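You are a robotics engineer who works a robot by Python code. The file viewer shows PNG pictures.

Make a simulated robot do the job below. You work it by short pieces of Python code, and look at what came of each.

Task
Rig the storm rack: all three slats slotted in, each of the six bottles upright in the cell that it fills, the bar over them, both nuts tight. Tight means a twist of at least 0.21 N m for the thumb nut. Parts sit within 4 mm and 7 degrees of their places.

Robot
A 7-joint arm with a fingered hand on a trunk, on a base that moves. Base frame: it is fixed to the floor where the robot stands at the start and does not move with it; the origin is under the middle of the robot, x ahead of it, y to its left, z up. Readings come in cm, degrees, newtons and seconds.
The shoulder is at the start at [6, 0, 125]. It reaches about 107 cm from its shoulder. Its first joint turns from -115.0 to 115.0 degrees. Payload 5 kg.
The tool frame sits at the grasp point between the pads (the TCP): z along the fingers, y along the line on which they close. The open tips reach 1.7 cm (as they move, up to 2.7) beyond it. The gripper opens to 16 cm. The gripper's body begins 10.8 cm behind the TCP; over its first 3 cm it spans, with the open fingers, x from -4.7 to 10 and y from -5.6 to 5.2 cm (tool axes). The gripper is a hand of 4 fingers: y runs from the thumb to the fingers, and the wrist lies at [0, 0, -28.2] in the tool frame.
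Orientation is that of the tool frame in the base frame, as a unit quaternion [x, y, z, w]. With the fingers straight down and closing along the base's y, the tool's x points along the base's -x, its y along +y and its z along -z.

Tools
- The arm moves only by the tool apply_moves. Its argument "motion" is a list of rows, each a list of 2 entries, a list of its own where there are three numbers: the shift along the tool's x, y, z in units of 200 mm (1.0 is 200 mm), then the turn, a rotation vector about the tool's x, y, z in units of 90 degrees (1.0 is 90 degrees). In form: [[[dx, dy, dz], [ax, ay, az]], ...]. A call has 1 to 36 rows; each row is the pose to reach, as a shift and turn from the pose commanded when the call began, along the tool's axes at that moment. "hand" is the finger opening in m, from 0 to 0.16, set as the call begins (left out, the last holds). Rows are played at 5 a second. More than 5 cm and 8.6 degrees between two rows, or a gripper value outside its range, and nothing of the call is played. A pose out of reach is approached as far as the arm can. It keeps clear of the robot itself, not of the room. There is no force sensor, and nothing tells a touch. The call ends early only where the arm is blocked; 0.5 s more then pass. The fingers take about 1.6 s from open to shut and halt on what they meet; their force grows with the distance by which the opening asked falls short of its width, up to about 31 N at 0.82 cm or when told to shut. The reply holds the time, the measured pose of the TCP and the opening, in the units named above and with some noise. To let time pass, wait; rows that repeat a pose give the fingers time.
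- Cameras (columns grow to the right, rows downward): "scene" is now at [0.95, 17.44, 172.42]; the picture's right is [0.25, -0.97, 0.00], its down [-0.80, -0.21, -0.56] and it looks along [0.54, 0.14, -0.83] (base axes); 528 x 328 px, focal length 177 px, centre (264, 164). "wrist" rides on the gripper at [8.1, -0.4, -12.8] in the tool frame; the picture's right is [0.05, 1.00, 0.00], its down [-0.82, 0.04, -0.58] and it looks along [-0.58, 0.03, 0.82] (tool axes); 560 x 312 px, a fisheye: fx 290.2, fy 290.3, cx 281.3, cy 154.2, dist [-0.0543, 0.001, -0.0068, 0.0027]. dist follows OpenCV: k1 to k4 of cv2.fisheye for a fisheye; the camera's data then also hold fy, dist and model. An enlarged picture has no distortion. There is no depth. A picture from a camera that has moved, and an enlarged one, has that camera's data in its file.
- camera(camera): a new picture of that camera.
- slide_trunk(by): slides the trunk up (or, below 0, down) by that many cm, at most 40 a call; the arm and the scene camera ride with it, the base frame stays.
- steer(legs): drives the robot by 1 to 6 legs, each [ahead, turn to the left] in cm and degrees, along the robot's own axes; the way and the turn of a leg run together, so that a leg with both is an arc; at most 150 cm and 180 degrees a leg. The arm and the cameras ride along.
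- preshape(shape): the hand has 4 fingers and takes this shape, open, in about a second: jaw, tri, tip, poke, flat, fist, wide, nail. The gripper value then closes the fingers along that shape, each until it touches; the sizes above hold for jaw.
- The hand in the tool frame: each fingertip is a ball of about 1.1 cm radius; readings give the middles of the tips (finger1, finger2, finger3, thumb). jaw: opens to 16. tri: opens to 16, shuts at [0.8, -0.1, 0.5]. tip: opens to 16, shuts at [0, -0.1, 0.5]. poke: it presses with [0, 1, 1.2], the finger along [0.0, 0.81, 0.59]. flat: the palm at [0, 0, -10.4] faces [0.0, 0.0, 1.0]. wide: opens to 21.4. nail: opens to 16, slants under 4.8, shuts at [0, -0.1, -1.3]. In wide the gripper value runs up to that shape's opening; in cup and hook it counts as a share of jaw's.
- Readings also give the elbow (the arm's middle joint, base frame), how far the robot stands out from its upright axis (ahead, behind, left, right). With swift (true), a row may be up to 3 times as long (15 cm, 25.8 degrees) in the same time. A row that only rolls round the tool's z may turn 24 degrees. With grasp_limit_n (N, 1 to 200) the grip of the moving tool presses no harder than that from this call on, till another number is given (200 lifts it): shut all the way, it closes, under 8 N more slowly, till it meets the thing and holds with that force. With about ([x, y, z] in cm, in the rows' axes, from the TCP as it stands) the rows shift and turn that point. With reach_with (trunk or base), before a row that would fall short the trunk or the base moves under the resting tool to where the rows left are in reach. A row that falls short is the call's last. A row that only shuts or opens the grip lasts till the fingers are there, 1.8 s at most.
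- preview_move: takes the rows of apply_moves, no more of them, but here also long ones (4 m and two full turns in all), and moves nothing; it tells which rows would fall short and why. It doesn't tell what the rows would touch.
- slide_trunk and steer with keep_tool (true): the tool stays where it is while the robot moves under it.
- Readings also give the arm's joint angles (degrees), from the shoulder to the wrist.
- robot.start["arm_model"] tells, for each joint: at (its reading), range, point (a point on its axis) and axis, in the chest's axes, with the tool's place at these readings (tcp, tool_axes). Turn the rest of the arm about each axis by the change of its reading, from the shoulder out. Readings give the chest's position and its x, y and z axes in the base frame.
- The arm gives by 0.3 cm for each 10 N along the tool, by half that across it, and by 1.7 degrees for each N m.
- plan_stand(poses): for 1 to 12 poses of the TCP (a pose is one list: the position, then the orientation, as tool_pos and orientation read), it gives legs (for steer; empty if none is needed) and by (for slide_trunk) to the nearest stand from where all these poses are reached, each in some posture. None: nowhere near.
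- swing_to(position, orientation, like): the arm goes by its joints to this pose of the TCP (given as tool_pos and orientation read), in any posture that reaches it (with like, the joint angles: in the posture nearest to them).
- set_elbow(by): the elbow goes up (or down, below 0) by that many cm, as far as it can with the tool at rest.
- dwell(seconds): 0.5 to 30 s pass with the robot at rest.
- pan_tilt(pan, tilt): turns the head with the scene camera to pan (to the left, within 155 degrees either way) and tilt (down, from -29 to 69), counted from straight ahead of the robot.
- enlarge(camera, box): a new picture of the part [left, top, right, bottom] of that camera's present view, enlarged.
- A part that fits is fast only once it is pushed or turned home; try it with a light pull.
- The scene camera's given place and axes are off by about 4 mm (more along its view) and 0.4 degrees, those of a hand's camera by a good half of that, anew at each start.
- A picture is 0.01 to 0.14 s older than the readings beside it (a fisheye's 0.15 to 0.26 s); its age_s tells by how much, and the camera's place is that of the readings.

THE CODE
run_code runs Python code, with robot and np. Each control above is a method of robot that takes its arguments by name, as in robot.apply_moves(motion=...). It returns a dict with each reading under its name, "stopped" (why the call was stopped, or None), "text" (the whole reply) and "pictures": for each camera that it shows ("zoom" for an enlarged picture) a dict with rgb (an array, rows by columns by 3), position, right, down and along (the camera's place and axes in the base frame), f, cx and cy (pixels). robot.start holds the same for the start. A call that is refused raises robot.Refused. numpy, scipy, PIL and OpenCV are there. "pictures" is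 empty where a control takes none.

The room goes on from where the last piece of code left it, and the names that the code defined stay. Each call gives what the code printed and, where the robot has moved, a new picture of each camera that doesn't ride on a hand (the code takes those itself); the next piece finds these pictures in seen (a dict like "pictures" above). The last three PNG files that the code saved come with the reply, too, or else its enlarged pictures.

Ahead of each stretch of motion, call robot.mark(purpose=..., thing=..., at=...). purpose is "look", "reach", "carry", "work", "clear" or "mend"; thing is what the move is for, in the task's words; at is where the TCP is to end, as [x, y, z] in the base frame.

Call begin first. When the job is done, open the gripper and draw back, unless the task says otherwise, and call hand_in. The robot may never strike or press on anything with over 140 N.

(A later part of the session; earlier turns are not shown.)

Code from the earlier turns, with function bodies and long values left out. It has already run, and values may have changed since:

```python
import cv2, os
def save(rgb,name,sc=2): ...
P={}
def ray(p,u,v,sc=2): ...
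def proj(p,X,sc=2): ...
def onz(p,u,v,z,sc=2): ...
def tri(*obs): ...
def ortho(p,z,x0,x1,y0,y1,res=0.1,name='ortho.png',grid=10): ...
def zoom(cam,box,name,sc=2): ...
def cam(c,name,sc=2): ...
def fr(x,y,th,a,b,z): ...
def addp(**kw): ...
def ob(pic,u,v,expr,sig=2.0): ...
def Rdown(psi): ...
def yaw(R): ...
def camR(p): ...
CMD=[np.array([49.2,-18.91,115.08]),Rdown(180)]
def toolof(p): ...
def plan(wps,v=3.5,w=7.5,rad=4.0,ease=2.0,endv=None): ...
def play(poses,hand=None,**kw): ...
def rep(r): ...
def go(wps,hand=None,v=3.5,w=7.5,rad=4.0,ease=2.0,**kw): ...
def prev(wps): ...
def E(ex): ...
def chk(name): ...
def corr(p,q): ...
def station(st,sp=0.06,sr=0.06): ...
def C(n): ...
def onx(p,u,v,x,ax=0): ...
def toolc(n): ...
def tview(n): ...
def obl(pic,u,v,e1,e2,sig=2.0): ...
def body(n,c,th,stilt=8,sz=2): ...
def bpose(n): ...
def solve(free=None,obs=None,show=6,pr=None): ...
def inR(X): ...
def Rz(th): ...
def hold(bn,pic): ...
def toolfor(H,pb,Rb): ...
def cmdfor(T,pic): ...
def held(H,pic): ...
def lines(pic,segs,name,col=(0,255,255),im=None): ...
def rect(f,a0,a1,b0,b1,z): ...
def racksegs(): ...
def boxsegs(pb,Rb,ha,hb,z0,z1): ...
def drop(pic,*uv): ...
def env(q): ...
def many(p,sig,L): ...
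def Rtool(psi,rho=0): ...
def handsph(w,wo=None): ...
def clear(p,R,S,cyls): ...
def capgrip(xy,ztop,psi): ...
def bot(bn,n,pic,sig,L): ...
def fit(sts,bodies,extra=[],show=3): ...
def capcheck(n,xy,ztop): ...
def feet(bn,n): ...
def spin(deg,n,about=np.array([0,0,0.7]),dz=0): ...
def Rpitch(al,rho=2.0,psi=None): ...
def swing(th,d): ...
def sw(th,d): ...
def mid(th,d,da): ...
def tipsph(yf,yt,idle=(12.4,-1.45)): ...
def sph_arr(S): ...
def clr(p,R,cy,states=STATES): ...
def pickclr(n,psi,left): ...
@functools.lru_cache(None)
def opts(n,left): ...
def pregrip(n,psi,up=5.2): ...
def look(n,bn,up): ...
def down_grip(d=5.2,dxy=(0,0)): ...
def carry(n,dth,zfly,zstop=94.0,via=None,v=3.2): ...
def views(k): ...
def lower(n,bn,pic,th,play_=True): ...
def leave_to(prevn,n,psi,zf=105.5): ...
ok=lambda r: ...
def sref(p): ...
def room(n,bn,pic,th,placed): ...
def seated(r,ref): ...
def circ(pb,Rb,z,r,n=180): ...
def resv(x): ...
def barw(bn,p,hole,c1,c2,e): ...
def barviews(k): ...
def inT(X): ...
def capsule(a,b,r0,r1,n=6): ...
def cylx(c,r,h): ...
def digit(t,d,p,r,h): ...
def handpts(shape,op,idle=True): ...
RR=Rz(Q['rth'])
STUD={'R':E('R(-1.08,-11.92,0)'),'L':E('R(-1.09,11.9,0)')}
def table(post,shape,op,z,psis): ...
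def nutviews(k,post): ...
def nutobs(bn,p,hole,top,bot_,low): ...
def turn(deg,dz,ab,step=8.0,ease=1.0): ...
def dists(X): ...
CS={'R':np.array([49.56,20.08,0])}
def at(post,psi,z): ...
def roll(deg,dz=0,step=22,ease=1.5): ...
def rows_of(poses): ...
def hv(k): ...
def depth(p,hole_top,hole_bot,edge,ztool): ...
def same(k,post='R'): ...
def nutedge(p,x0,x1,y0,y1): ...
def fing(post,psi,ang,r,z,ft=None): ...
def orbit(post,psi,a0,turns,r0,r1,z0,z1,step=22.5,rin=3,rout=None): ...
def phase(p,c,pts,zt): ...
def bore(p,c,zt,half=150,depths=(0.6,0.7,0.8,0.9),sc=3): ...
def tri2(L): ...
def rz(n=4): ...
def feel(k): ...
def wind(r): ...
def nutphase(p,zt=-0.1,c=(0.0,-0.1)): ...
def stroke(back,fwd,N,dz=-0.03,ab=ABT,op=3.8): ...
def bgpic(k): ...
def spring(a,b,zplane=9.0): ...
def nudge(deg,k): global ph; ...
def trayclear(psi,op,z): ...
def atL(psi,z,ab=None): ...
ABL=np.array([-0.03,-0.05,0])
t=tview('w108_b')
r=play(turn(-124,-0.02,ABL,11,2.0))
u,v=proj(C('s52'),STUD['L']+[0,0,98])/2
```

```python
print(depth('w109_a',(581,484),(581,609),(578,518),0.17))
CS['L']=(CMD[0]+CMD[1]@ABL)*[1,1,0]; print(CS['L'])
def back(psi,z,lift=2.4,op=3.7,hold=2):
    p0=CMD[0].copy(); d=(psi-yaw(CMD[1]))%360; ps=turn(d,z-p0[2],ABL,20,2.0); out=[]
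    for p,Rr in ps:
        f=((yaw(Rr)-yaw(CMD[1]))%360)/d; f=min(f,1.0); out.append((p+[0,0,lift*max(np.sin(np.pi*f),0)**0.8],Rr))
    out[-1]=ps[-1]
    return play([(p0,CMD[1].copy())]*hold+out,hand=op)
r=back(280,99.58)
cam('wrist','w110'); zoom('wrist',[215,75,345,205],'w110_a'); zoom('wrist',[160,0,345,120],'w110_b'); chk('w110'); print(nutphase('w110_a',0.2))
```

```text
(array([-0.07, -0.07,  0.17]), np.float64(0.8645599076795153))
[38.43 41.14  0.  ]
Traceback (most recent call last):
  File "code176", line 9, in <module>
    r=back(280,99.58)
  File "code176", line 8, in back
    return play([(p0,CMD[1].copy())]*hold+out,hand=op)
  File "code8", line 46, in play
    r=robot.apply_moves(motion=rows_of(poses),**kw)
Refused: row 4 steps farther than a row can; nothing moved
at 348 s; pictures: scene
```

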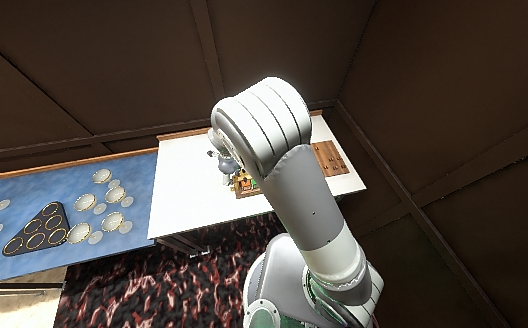

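```python
def back(psi,z,lift=2.3,op=3.7,hold=2):
    p0,R0=CMD[0].copy(),CMD[1].copy(); c=p0+R0@ABL; d=(psi-yaw(R0))%360; dz=z-p0[2]
    up=[(2,0.5),(9,1.4),(17.3,lift)]; dn=[(d-21.5,lift),(d-13.2,1.5+dz),(d-5.5,0.7+dz),(d-1.2,0.2+dz),(d,dz)]
    span=dn[0][0]-up[-1][0]; n=int(np.ceil((span-28)/22)); mid=[up[-1][0]+14+(span-28)*i/n for i in range(n+1)]
    seq=up+[(a,lift) for a in mid]+dn
    out=[(c-Rz(a)@R0@ABL+[0,0,h],Rz(a)@R0) for a,h in seq]
    return play([(p0,R0)]*hold+out,hand=op)
r=back(280,99.58)
cam('wrist','w110'); zoom('wrist',[215,75,345,205],'w110_a'); zoom('wrist',[160,0,345,120],'w110_b'); chk('w110'); print(nutphase('w110_a',0.2))
```

```text
t 352.5 stopped None tcp [38.27, 41.02, 99.45] cmd [38.39 41.1  99.58] yaw 279.8 rot err [-0.25  0.06  0.18] width 3.65
  tips [[3.01, 12.42, -1.48], [-0.03, 2.95, 0.58], [-2.93, 12.14, -1.19], [0.07, -3.12, 0.35]] q [-27.9, 36.8, 29.8, 107.9, -38.9, 49.2, -130.4] chest [-0.02, -0.01, 125.47]
tool from cam [38.37 41.25 99.53] minus cmd [-0.02  0.15 -0.05] rot [-0.21 -0.12  0.09]
(12.7, array([-0.07, -0.08]), 0.024)
at 352 s; pictures: scene, w110.png, w110_a.png, w110_b.png
```

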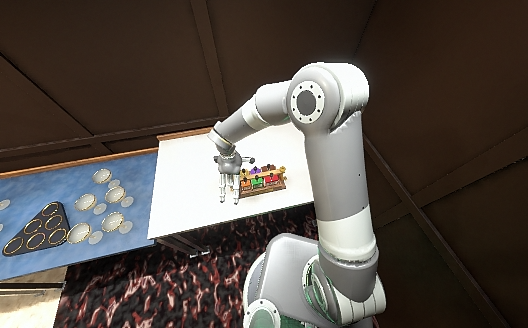

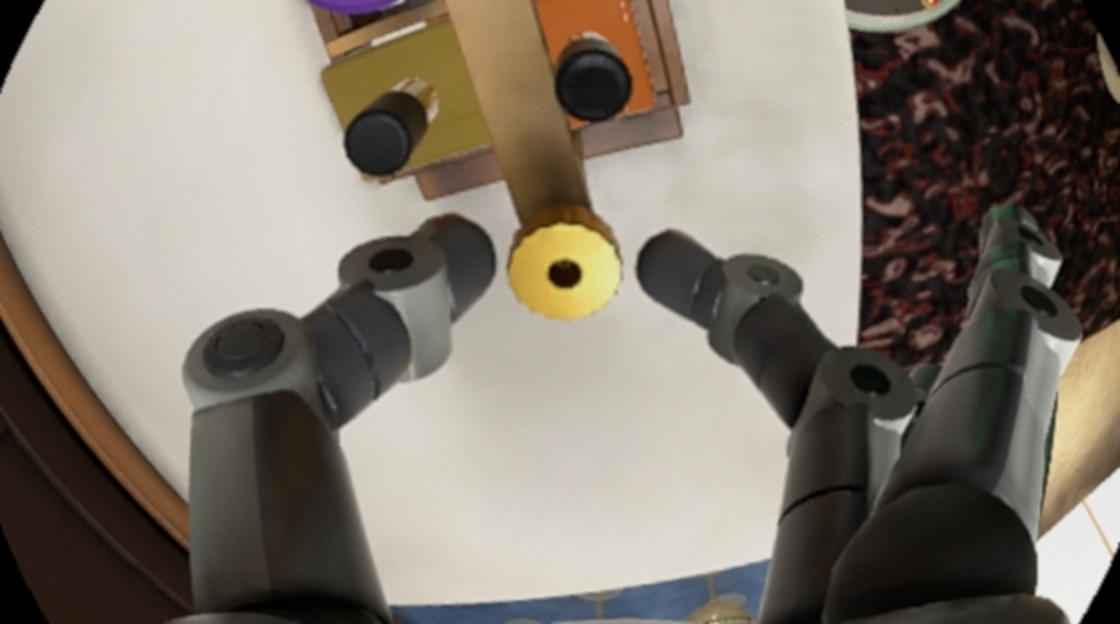

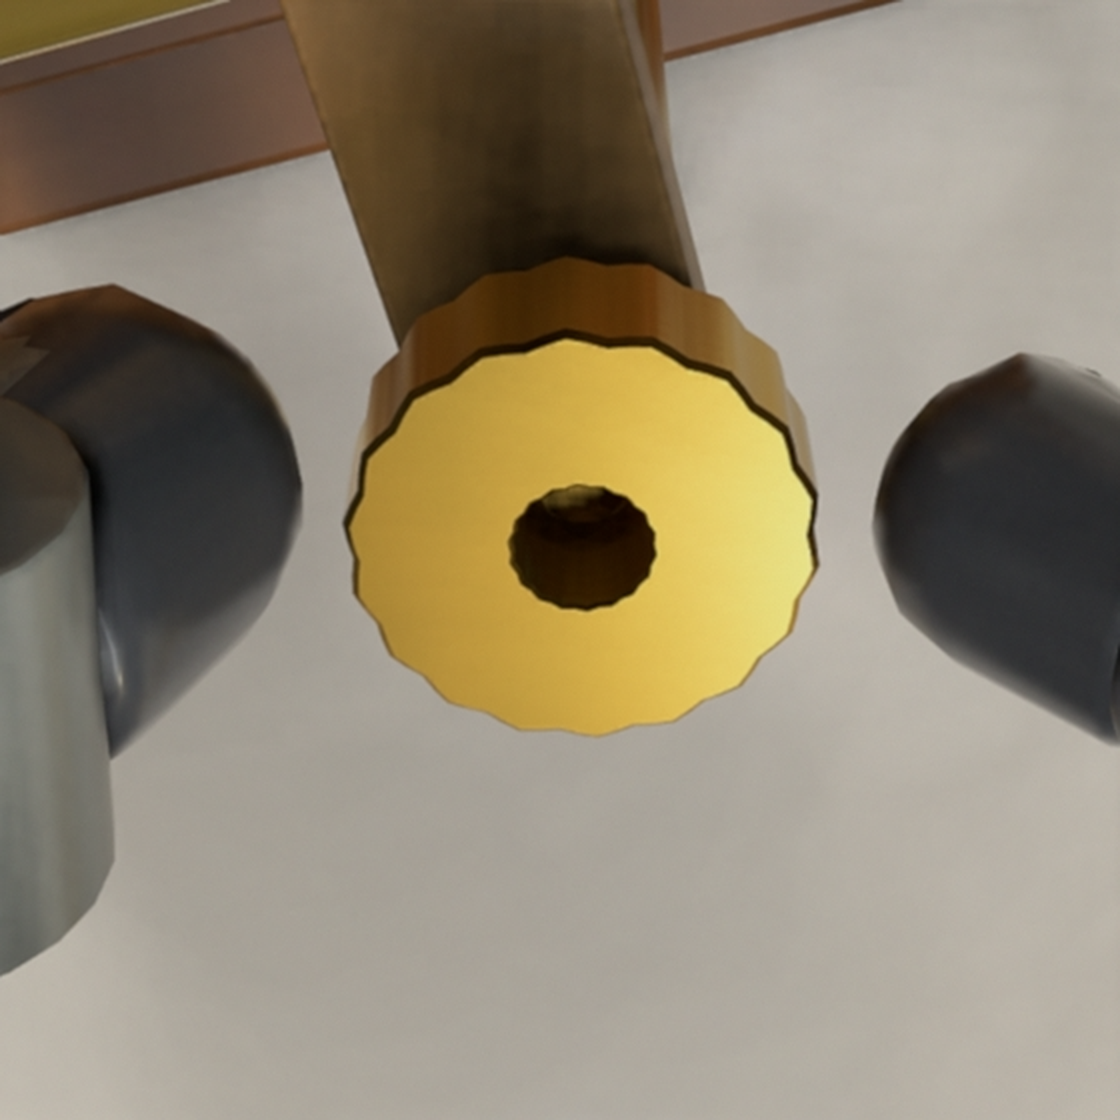

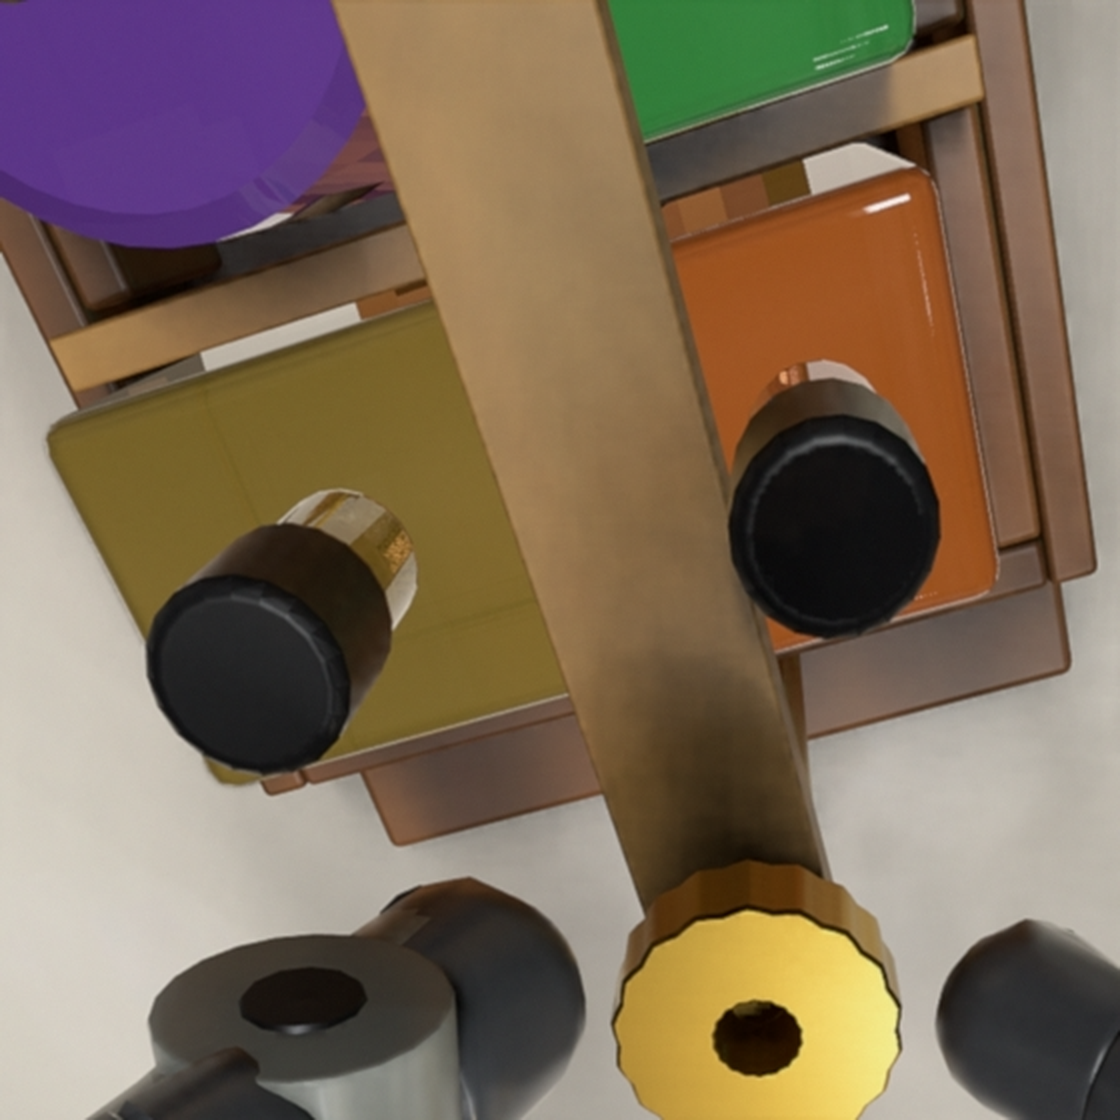

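```python
def fwd(deg,N,dz=0.0,step=15):
    h=[(CMD[0].copy(),CMD[1].copy())]
    r=play(h*3+turn(-deg,dz,ABL,step,2.5),hand=0,grasp_limit_n=N); w,off=wind(r); print('   wind-up %.2f off %.2f'%(w,off)); return r,w,off
TOT=200
r,w,off=fwd(200,12); TOT+=200; feel(111); print(nutphase('w111_a',0.22))
if not r['stopped'] and off<0.35 and w<0.7:
    back(280,99.56)
    r,w,off=fwd(200,12); TOT+=200; feel(112); print(nutphase('w112_a',0.28))
print(TOT)
```

```text
t 357.3 stopped None tcp [38.44, 41.24, 99.33] cmd [38.49 41.16 99.58] yaw 79.9 rot err [ 0.07 -0.09  0.14] width 2.51
  tips [[3.03, 9.49, 0.39], [0.04, 2.19, 0.56], [-3.07, 9.47, 0.35], [-0.03, -2.53, 0.42]] q [-65.9, 34.6, -17.5, 107.5, 3.1, 46.9, 37.3] chest [-0.04, 0.03, 125.39]
   wind-up -0.14 off 0.10
wind-up by camera pose [ 0.09 -0.14  0.07]
(14.2, array([-0.11, -0.02]), 0.023)
t 362.1 stopped None tcp [38.27, 41.14, 99.43] cmd [38.39 41.1  99.56] yaw 280.3 rot err [ 0.06  0.25 -0.3 ] width 3.59
  tips [[2.89, 12.5, -1.52], [-0.07, 2.93, 0.61], [-2.95, 12.43, -1.4], [0.02, -3.08, 0.55]] q [-29.6, 36.3, 27.8, 107.8, -37.5, 48.9, -131.6] chest [-0.03, -0.02, 125.38]
t 366.9 stopped None tcp [38.4, 41.11, 99.31] cmd [38.49 41.16 99.56] yaw 79.7 rot err [0.01 0.16 0.3 ] width 2.58
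  tips [[2.95, 9.37, 0.54], [-0.02, 2.28, 0.63], [-3.01, 9.33, 0.47], [0.0, -2.46, 0.39]] q [-66.8, 34.6, -18.6, 108.0, 4.6, 46.3, 36.7] chest [-0.01, -0.02, 125.46]
   wind-up -0.30 off 0.10
wind-up by camera pose [0.12 0.18 0.17]
(10.6, array([-0.13,  0.01]), 0.023)
600
at 367 s; pictures: scene, w111_a.png, w112_a.png
```

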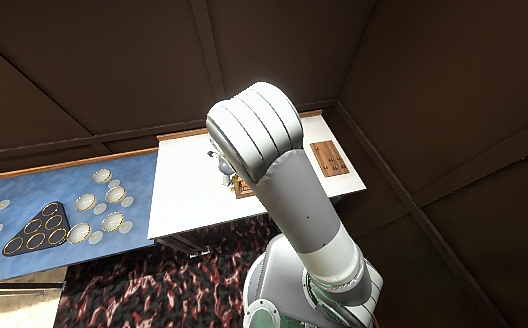

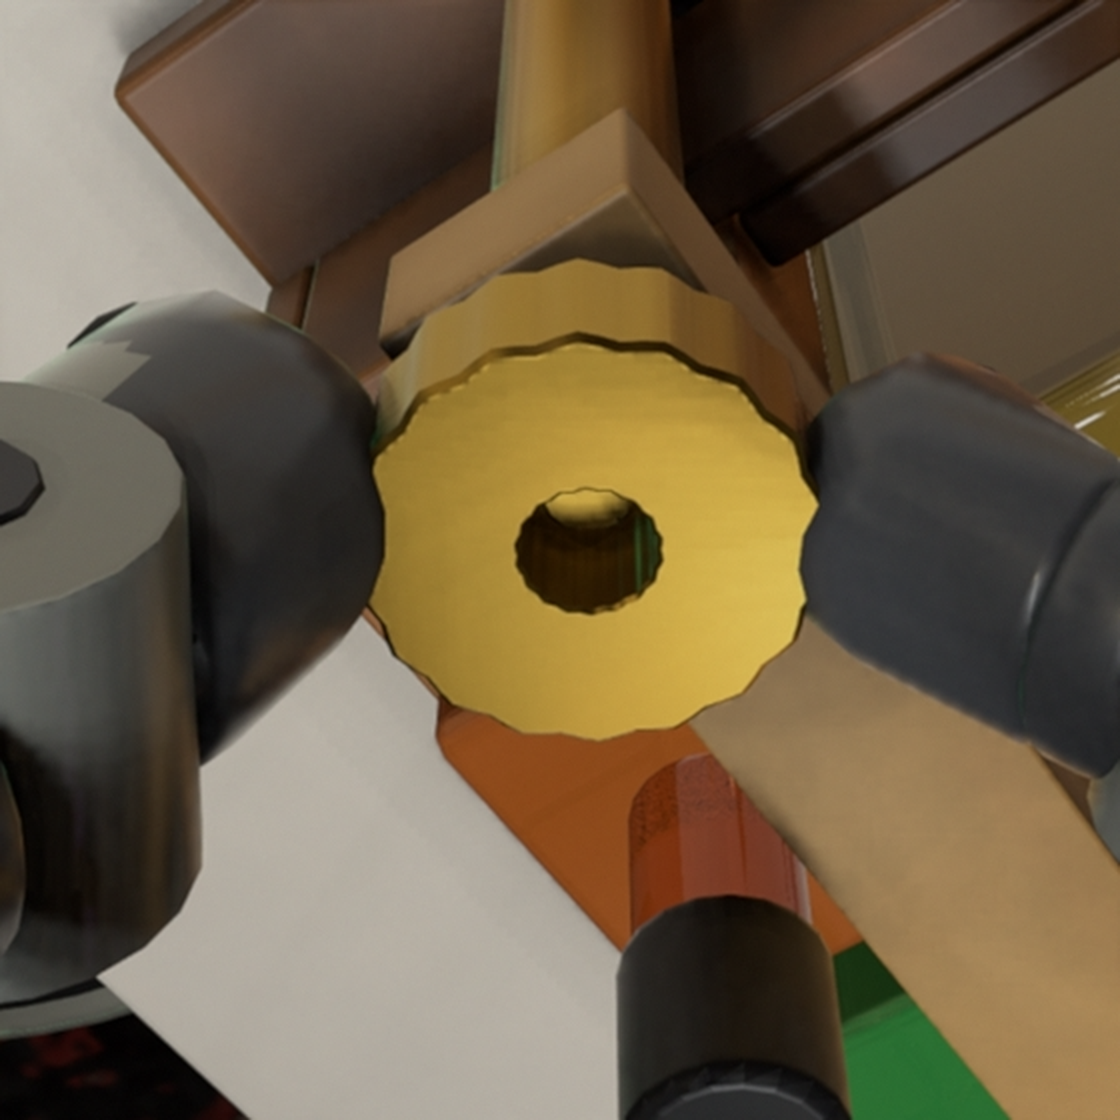

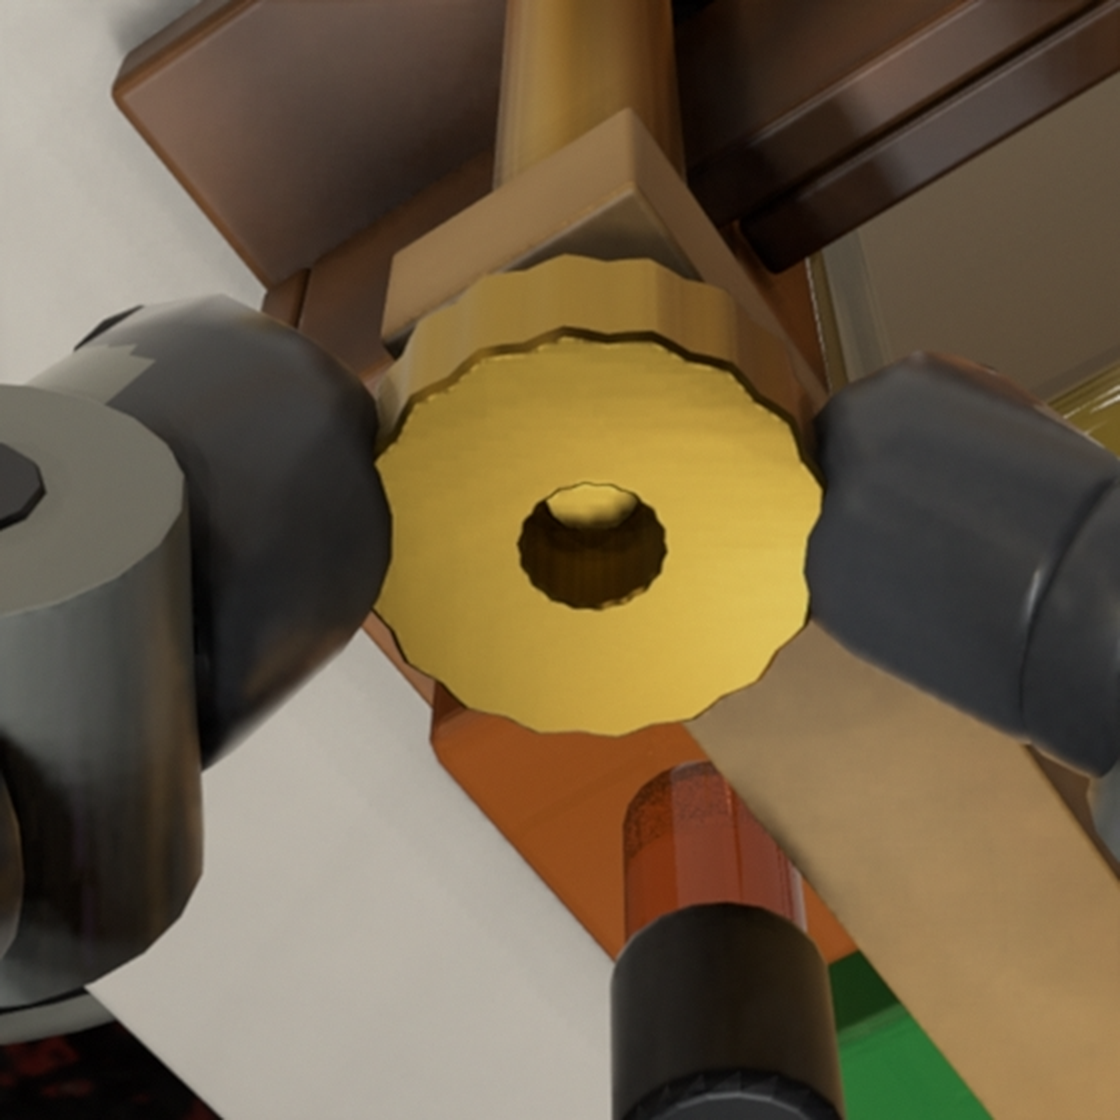

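```python
u,v=proj(C('s52'),STUD['L']+[0,0,98])/2; zoom('scene',[u-14,v-13,u+26,v+13],'s112_L')
a=P['s109_L']['rgb'].astype(np.float32).mean(2); b=P['s112_L']['rgb'].astype(np.float32).mean(2)
def shift(a,b,box):
    x0,y0,x1,y1=[int(k/2) for k in box]; m=8
    A=cv2.resize(a[y0:y1,x0:x1],None,fx=5,fy=5,interpolation=cv2.INTER_CUBIC); B=cv2.resize(b[y0-m:y1+m,x0-m:x1+m],None,fx=5,fy=5,interpolation=cv2.INTER_CUBIC)
    s=cv2.matchTemplate(B,A,cv2.TM_CCOEFF_NORMED); _,mx,_,l=cv2.minMaxLoc(s); return ((np.array(l)/5-m)*2).round(1),round(mx,3)
for nm,bx in dict(tab=(250,520,370,635),cap=(575,275,695,420),label=(580,510,760,610),post=(390,540,500,635)).items(): print(nm,shift(a,b,bx))
print('px per cm',np.linalg.norm(np.diff(proj(C('s109_L'),np.array([[39.,37,99.5],[39.,37,99.5]+RR[:,1]])),axis=0)))
print(depth('w111_a',(589,488),(589,614),(588,529),0.15),depth('w112_a',(592,483),(592,610),(591,530),0.2))
```

```text
tab (array([0. , 0.4]), 0.977)
cap (array([ 16., -16.]), 0.021)
label (array([0. , 0.8]), 0.869)
post (array([0. , 1.2]), 0.998)
px per cm 53.92224831523465
(array([-0.09, -0.02,  0.15]), np.float64(0.7784701138660729)) (array([-0.09,  0.  ,  0.2 ]), np.float64(0.7112323166188148))
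at 367 s; pictures: s112_L.png
```

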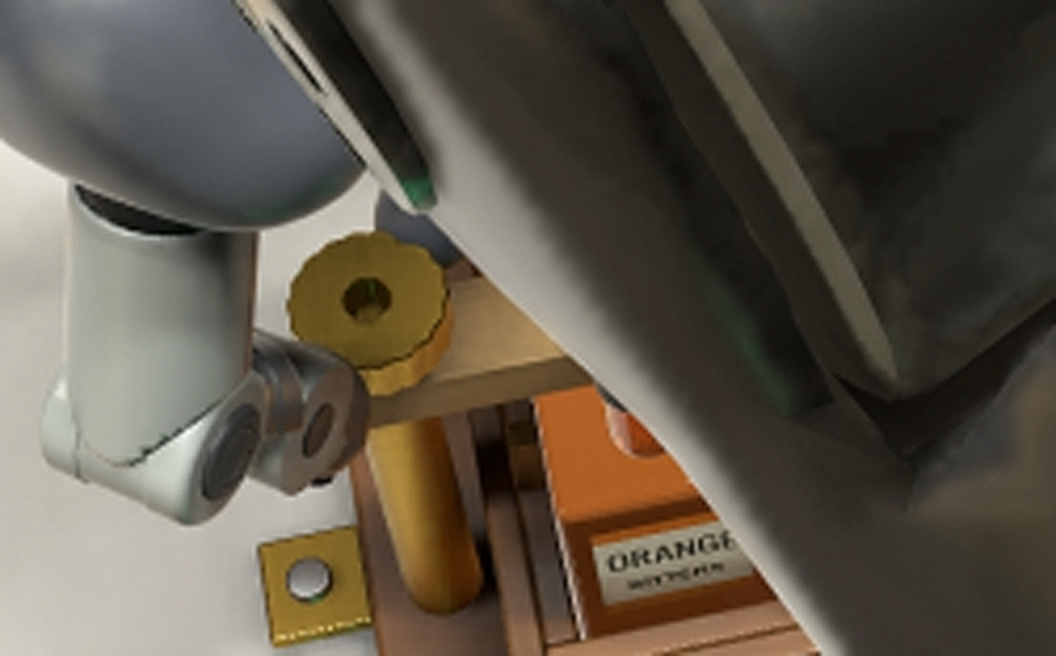

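```python
for k,zt in ((113,0.33),(114,0.40),(115,0.47)):
    rb=back(280,99.6)
    if rb['stopped']: break
    r,w,off=fwd(200,12); TOT+=200; feel(k); print(nutphase('w%d_a'%k,zt))
    if r['stopped'] or off>0.35 or w>0.6: break
print(TOT)
```

```text
t 371.5 stopped None tcp [38.35, 41.0, 99.31] cmd [38.39 41.1  99.6 ] yaw 280.1 rot err [-0.01  0.16 -0.14] width 3.65
  tips [[3.03, 12.37, -1.47], [-0.03, 2.86, 0.6], [-2.98, 12.54, -1.48], [-0.03, -3.08, 0.37]] q [-30.8, 35.8, 25.9, 107.9, -35.3, 48.3, -133.0] chest [-0.02, -0.03, 125.45]
t 376.3 stopped None tcp [38.5, 41.18, 99.35] cmd [38.49 41.16 99.6 ] yaw 79.7 rot err [-0.15  0.18  0.3 ] width 2.56
  tips [[3.05, 9.39, 0.44], [0.0, 2.18, 0.57], [-2.98, 9.54, 0.5], [0.04, -2.52, 0.42]] q [-70.0, 35.3, -22.6, 107.8, 7.8, 47.2, 33.6] chest [-0.02, 0.11, 125.46]
   wind-up -0.30 off 0.03
wind-up by camera pose [-0.06  0.12  0.24]
(10.7, array([-0.15, -0.07]), 0.022)
t 381.0 stopped None tcp [38.25, 40.93, 99.28] cmd [38.39 41.1  99.6 ] yaw 280.1 rot err [ 0.    0.   -0.07] width 3.68
  tips [[3.0, 12.46, -1.56], [0.02, 2.89, 0.64], [-2.99, 12.37, -1.5], [0.0, -3.12, 0.42]] q [-33.5, 35.2, 22.6, 108.1, -32.2, 47.2, -134.7] chest [-0.06, -0.03, 125.47]
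t 385.8 stopped None tcp [38.49, 41.19, 99.33] cmd [38.49 41.16 99.6 ] yaw 79.5 rot err [0.01 0.16 0.46] width 2.56
  tips [[3.01, 9.49, 0.39], [-0.03, 2.24, 0.63], [-3.03, 9.51, 0.38], [0.04, -2.5, 0.42]] q [-71.5, 35.8, -24.6, 107.7, 9.3, 47.9, 32.4] chest [-0.07, 0.01, 125.42]
   wind-up -0.46 off 0.03
wind-up by camera pose [0.05 0.03 0.51]
(8.7, array([-0.13, -0.05]), 0.022)
t 390.3 stopped None tcp [38.39, 41.0, 99.19] cmd [38.39 41.1  99.6 ] yaw 280.4 rot err [-0.31 -0.19 -0.39] width 3.61
  tips [[3.02, 12.54, -1.55], [-0.09, 2.96, 0.57], [-2.97, 12.48, -1.52], [0.01, -3.13, 0.37]] q [-34.2, 35.1, 21.5, 107.9, -30.9, 47.0, -136.1] chest [-0.05, -0.06, 125.52]
t 395.1 stopped None tcp [38.42, 41.26, 99.19] cmd [38.49 41.16 99.6 ] yaw 79.9 rot err [0.01 0.16 0.07] width 2.46
  tips [[2.96, 10.61, -0.03], [0.07, 2.25, 0.63], [-2.94, 9.5, 0.39], [0.03, -2.54, 0.34]] q [-73.7, 36.3, -27.5, 107.8, 12.0, 48.3, 29.6] chest [0.08, 0.14, 125.46]
   wind-up -0.07 off 0.12
wind-up by camera pose [0.09 0.17 0.02]
(6.6, array([-0.15, -0.05]), 0.023)
1200
at 395 s; pictures: scene, w113_a.png, w114_a.png, w115_a.png
```

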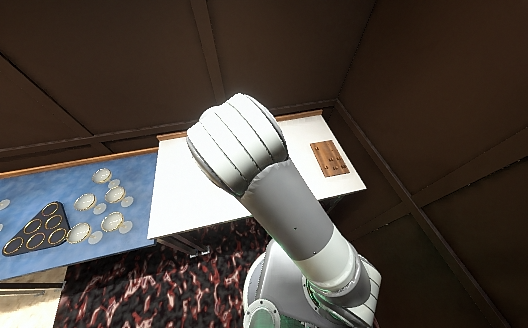

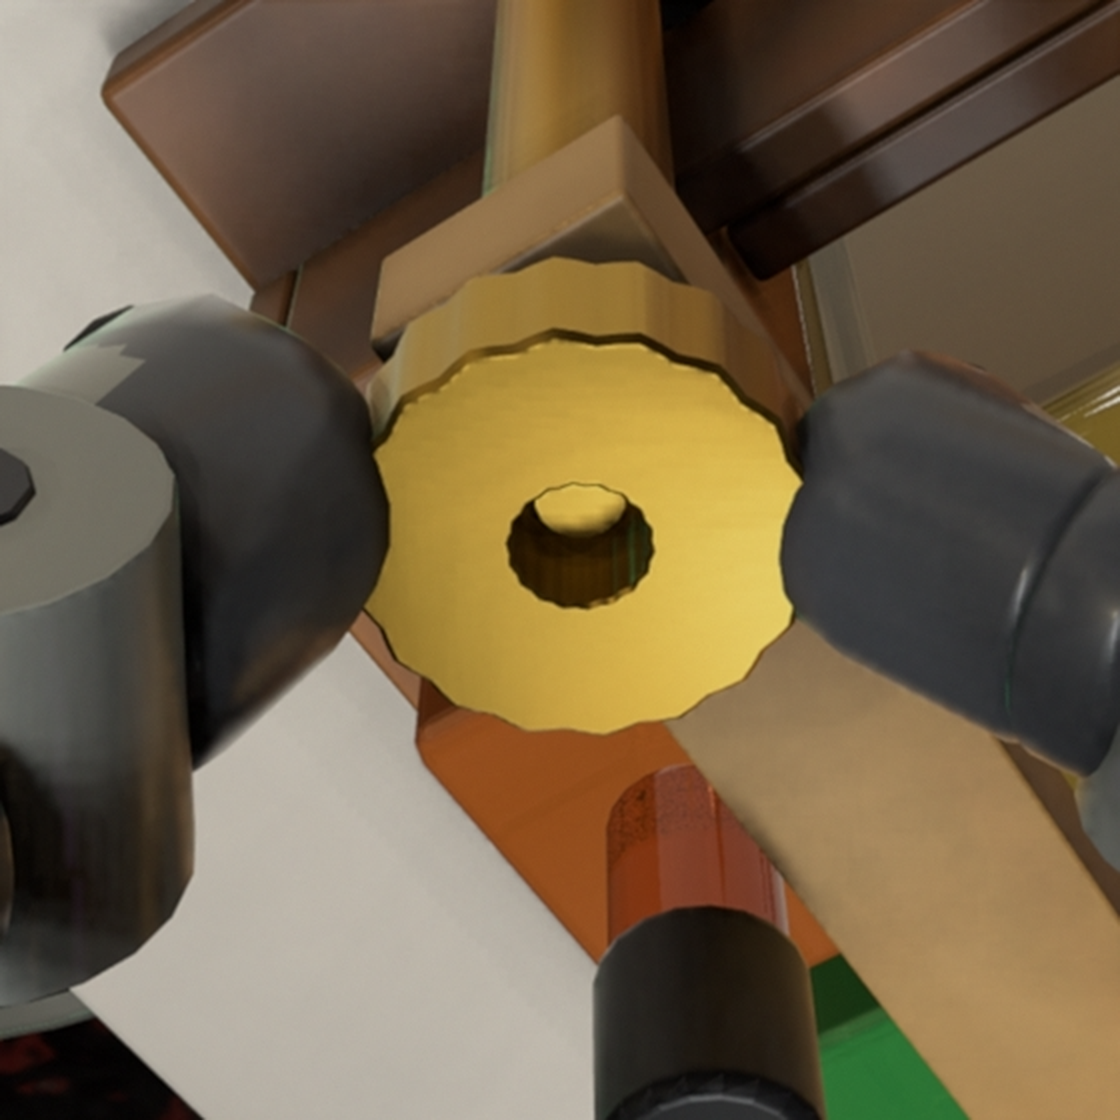

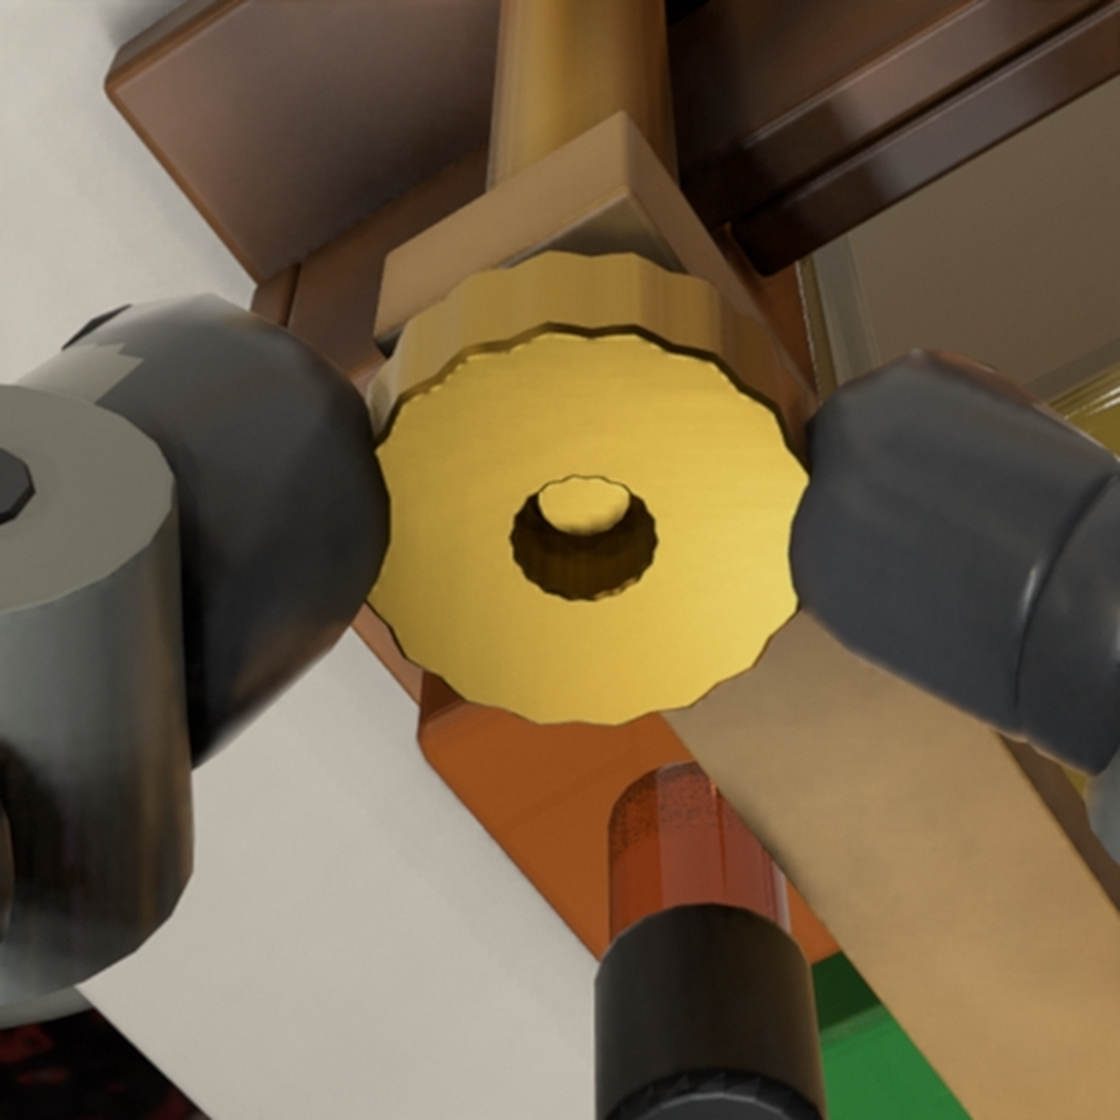

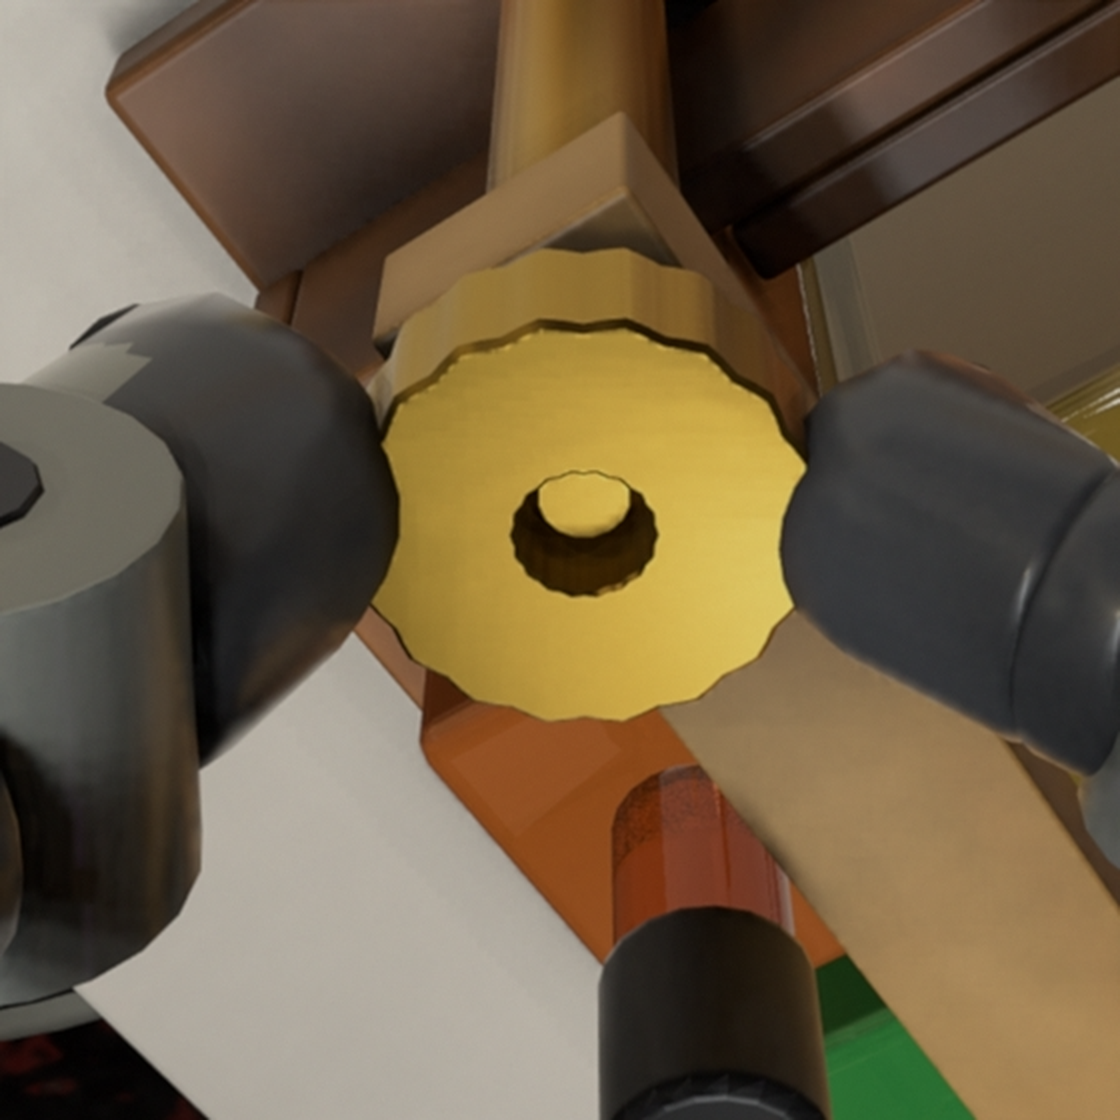

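```python
print(depth('w115_a',(584,470),(584,597),(584,536),0.3))
print('right nut, tight:',depth('w100_a',(565,489),(565,617),(565,564),0.0))
for n,uv in (('w109_a',(625,183)),('w111_a',(627,186)),('w112_a',(631,184)),('w113_a',(623,192)),('w114_a',(627,187)),('w115_a',(626,188))):
    print(n,toolc(n)[0],onz(C(n),*uv,97.27))
```

```text
(array([-0.05, -0.05,  0.3 ]), np.float64(0.4752355134575719))
right nut, tight: (array([-0.02, -0.17,  0.  ]), np.float64(0.36231174460736604))
w109_a [38.44 41.35 99.63] [38.84 42.79 97.27]
w111_a [38.34 41.23 99.36] [38.77 42.75 97.27]
w112_a [38.39 41.25 99.42] [38.84 42.76 97.27]
w113_a [38.48 41.25 99.48] [38.88 42.69 97.27]
w114_a [38.38 41.31 99.44] [38.81 42.79 97.27]
w115_a [38.45 41.34 99.38] [38.87 42.85 97.27]
at 395 s; pictures: none, as the robot has not moved
```

```python
rb=back(280,99.65)
r,w,off=fwd(200,12); TOT+=200; feel(116); print(nutphase('w116_a',0.45),TOT)
```

```text
t 399.9 stopped None tcp [38.27, 41.03, 99.42] cmd [38.39 41.1  99.65] yaw 280.2 rot err [ 0.1  -0.24 -0.23] width 3.64
  tips [[3.03, 12.49, -1.51], [0.04, 2.93, 0.61], [-2.97, 12.55, -1.46], [-0.09, -3.07, 0.37]] q [-37.0, 34.3, 18.2, 108.2, -28.0, 46.3, -137.8] chest [0.07, 0.11, 125.5]
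t 404.6 stopped None tcp [38.31, 41.26, 99.37] cmd [38.49 41.16 99.65] yaw 79.8 rot err [0.26 0.22 0.23] width 2.44
  tips [[3.04, 9.42, 0.39], [0.04, 2.13, 0.61], [-2.94, 9.74, 0.42], [-0.11, -2.49, 0.31]] q [-76.1, 37.1, -30.5, 107.7, 14.4, 49.5, 27.2] chest [0.08, 0.16, 125.47]
   wind-up -0.23 off 0.20
wind-up by camera pose [0.17 0.05 0.09]
(7.9, array([-0.01, -0.05]), 0.022) 1400
at 405 s; pictures: scene, w116_a.png
```

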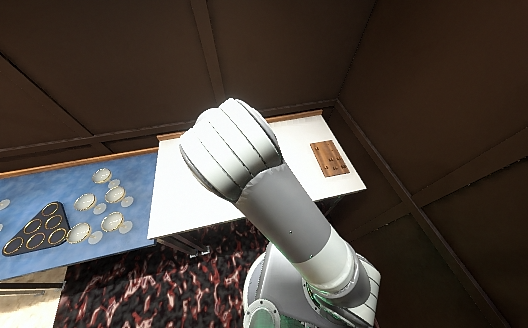

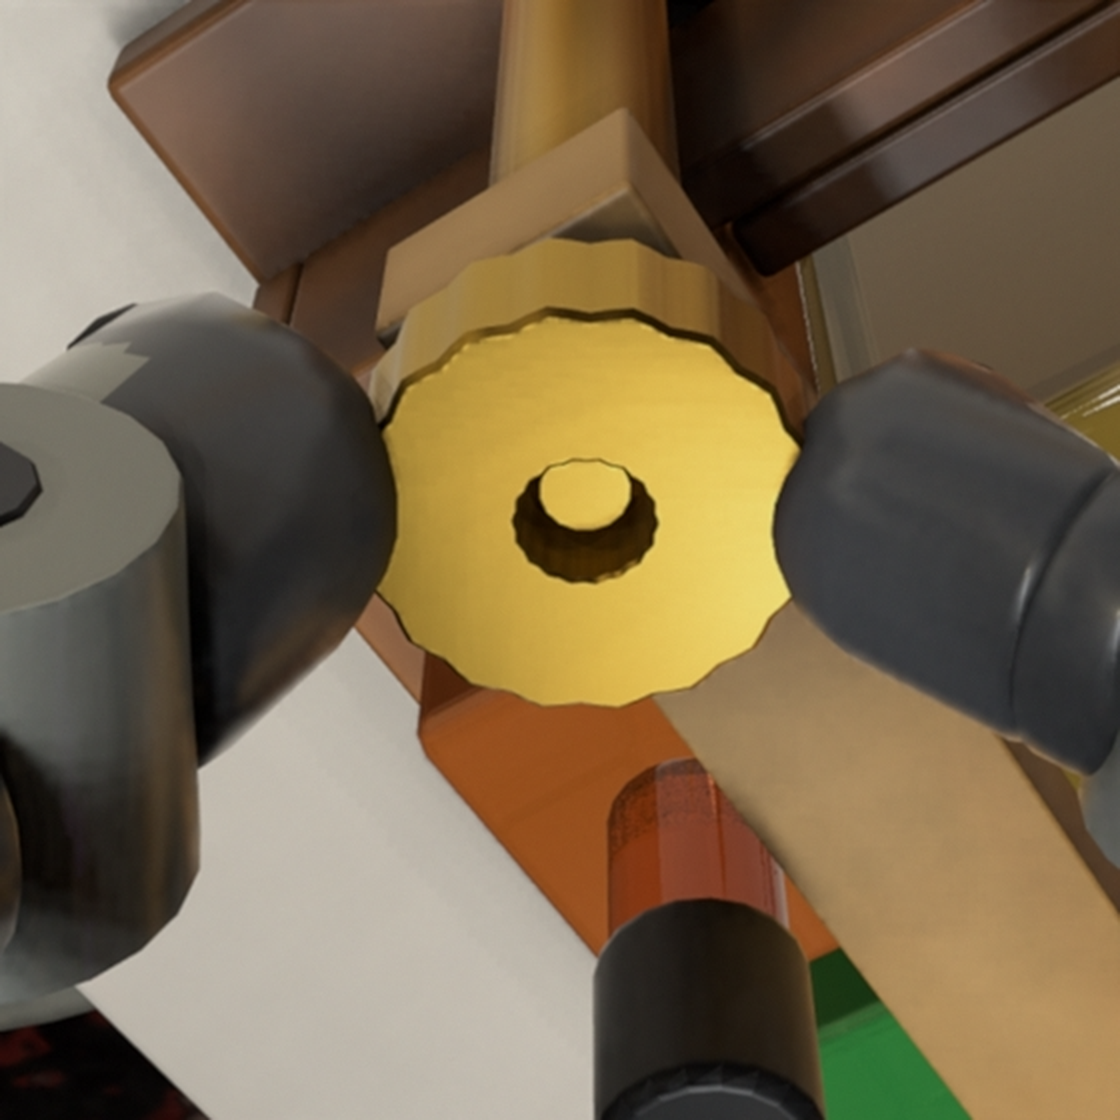

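```python
print(depth('w116_a',(585,459),(585,583),(585,529),0.45))
def backlow(psi,z,op=3.7,hold=2):
    p0,R0=CMD[0].copy(),CMD[1].copy(); d=(psi-yaw(R0))%360; dz=z-p0[2]
    if abs(dz)<0.05: return play([(p0,R0)]*hold+turn(d,dz,ABL,20,1.5),hand=op)
    c=p0+R0@ABL; seq=[(6,0),(22,0),(d-30,0),(d-14,0),(d-6,dz*0.4),(d-1.5,dz*0.85),(d,dz)]
    return play([(p0,R0)]*hold+[(c-Rz(a)@R0@ABL+[0,0,h],Rz(a)@R0) for a,h in seq],hand=op)
rb=backlow(150,99.15)
cam('wrist','w117'); feel(117); print(nutphase('w117_a',0.0)); chk('w117')
```

```text
(array([-0.05, -0.04,  0.45]), np.float64(0.4091471859369495))
t 407.5 stopped None tcp [38.43, 41.27, 98.91] cmd [38.43 41.19 99.15] yaw 150.2 rot err [ 0.11 -0.03 -0.2 ] width 3.64
  tips [[2.99, 12.36, -1.52], [-0.14, 2.95, 0.58], [-3.05, 12.39, -1.53], [-0.03, -3.11, 0.41]] q [-62.3, 34.5, -12.9, 107.6, -0.4, 45.6, -29.4] chest [0.11, 0.1, 125.49]
wind-up by camera pose [ 0.08 -0.1  -0.23]
(17.5, array([ 0.09, -0.03]), 0.026)
tool from cam [38.44 41.26 98.98] minus cmd [ 0.01  0.07 -0.17] rot [ 0.08 -0.1  -0.23]
at 408 s; pictures: scene, w117.png, w117_a.png
```

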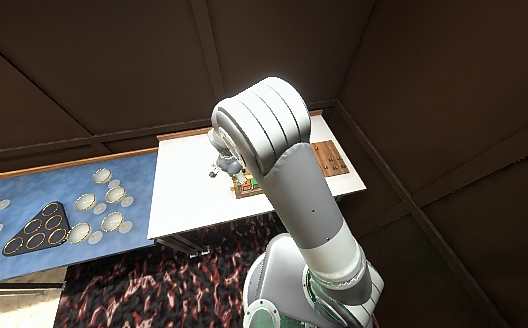

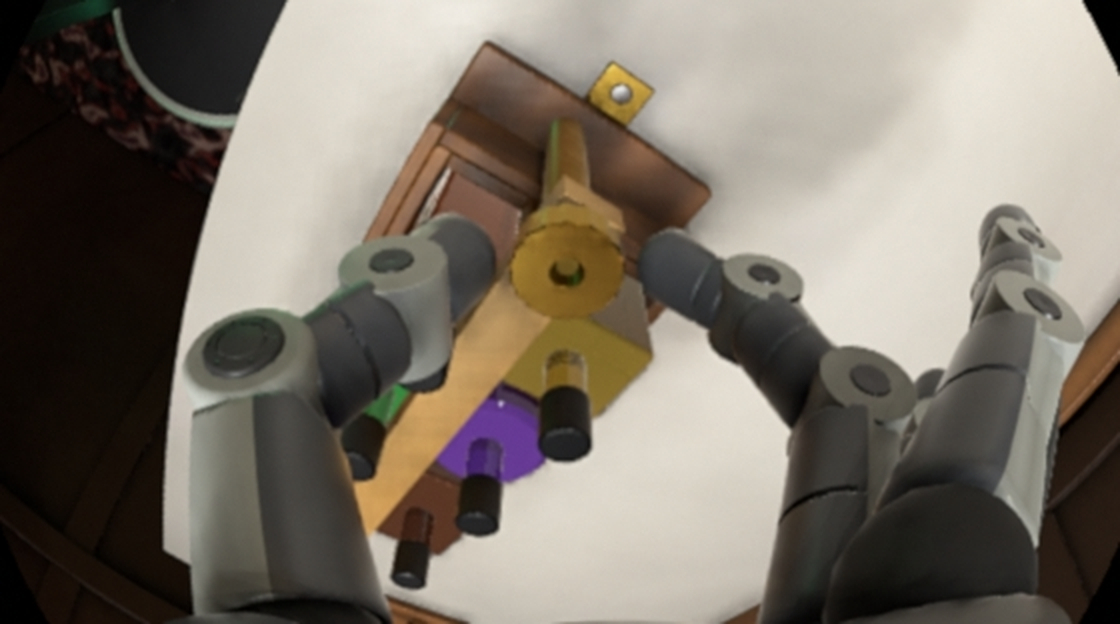

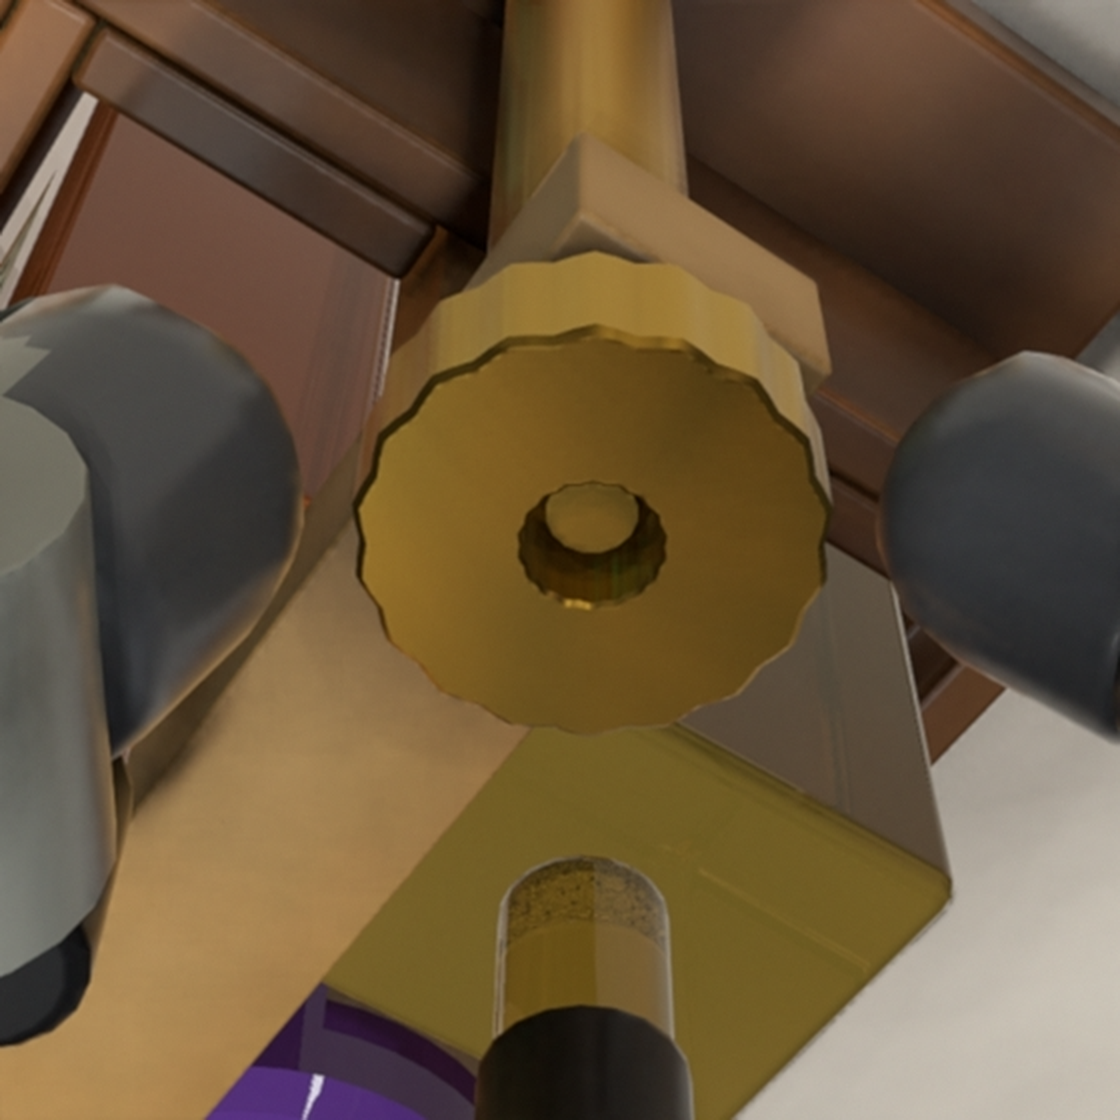

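```python
h=[(CMD[0]+[0,0,-0.08],CMD[1].copy())]; p0=CMD[0].copy()
CMD[0]=h[0][0].copy(); ps=turn(-60,0,ABL,8,2.0); CMD[0]=p0
r=play(h*6+ps,hand=0,grasp_limit_n=200); print(wind(r)); TOT+=60
feel(118); print(nutphase('w118_a',0.05)); chk('w118_a')
```

```text
t 411.7 stopped None tcp [38.41, 41.14, 98.74] cmd [38.48 41.17 99.07] yaw 90.0 rot err [-0.08 -0.08  0.  ] width 2.4
  tips [[3.02, 9.56, 0.41], [0.02, 2.01, 0.63], [-3.07, 9.76, 0.39], [-0.02, -2.38, 0.34]] q [-73.4, 36.8, -26.9, 107.8, 11.7, 47.8, 20.0] chest [0.08, 0.1, 125.49]
(np.float64(-2.0011031525571774e-15), np.float64(0.07626710639886156))
wind-up by camera pose [-0.1  -0.17 -0.  ]
(16.2, array([-0.,  0.]), 0.023)
tool from cam [38.42 41.12 98.91] minus cmd [-0.06 -0.04 -0.16] rot [-0.1  -0.17 -0.  ]
at 412 s; pictures: scene, w118_a.png
```

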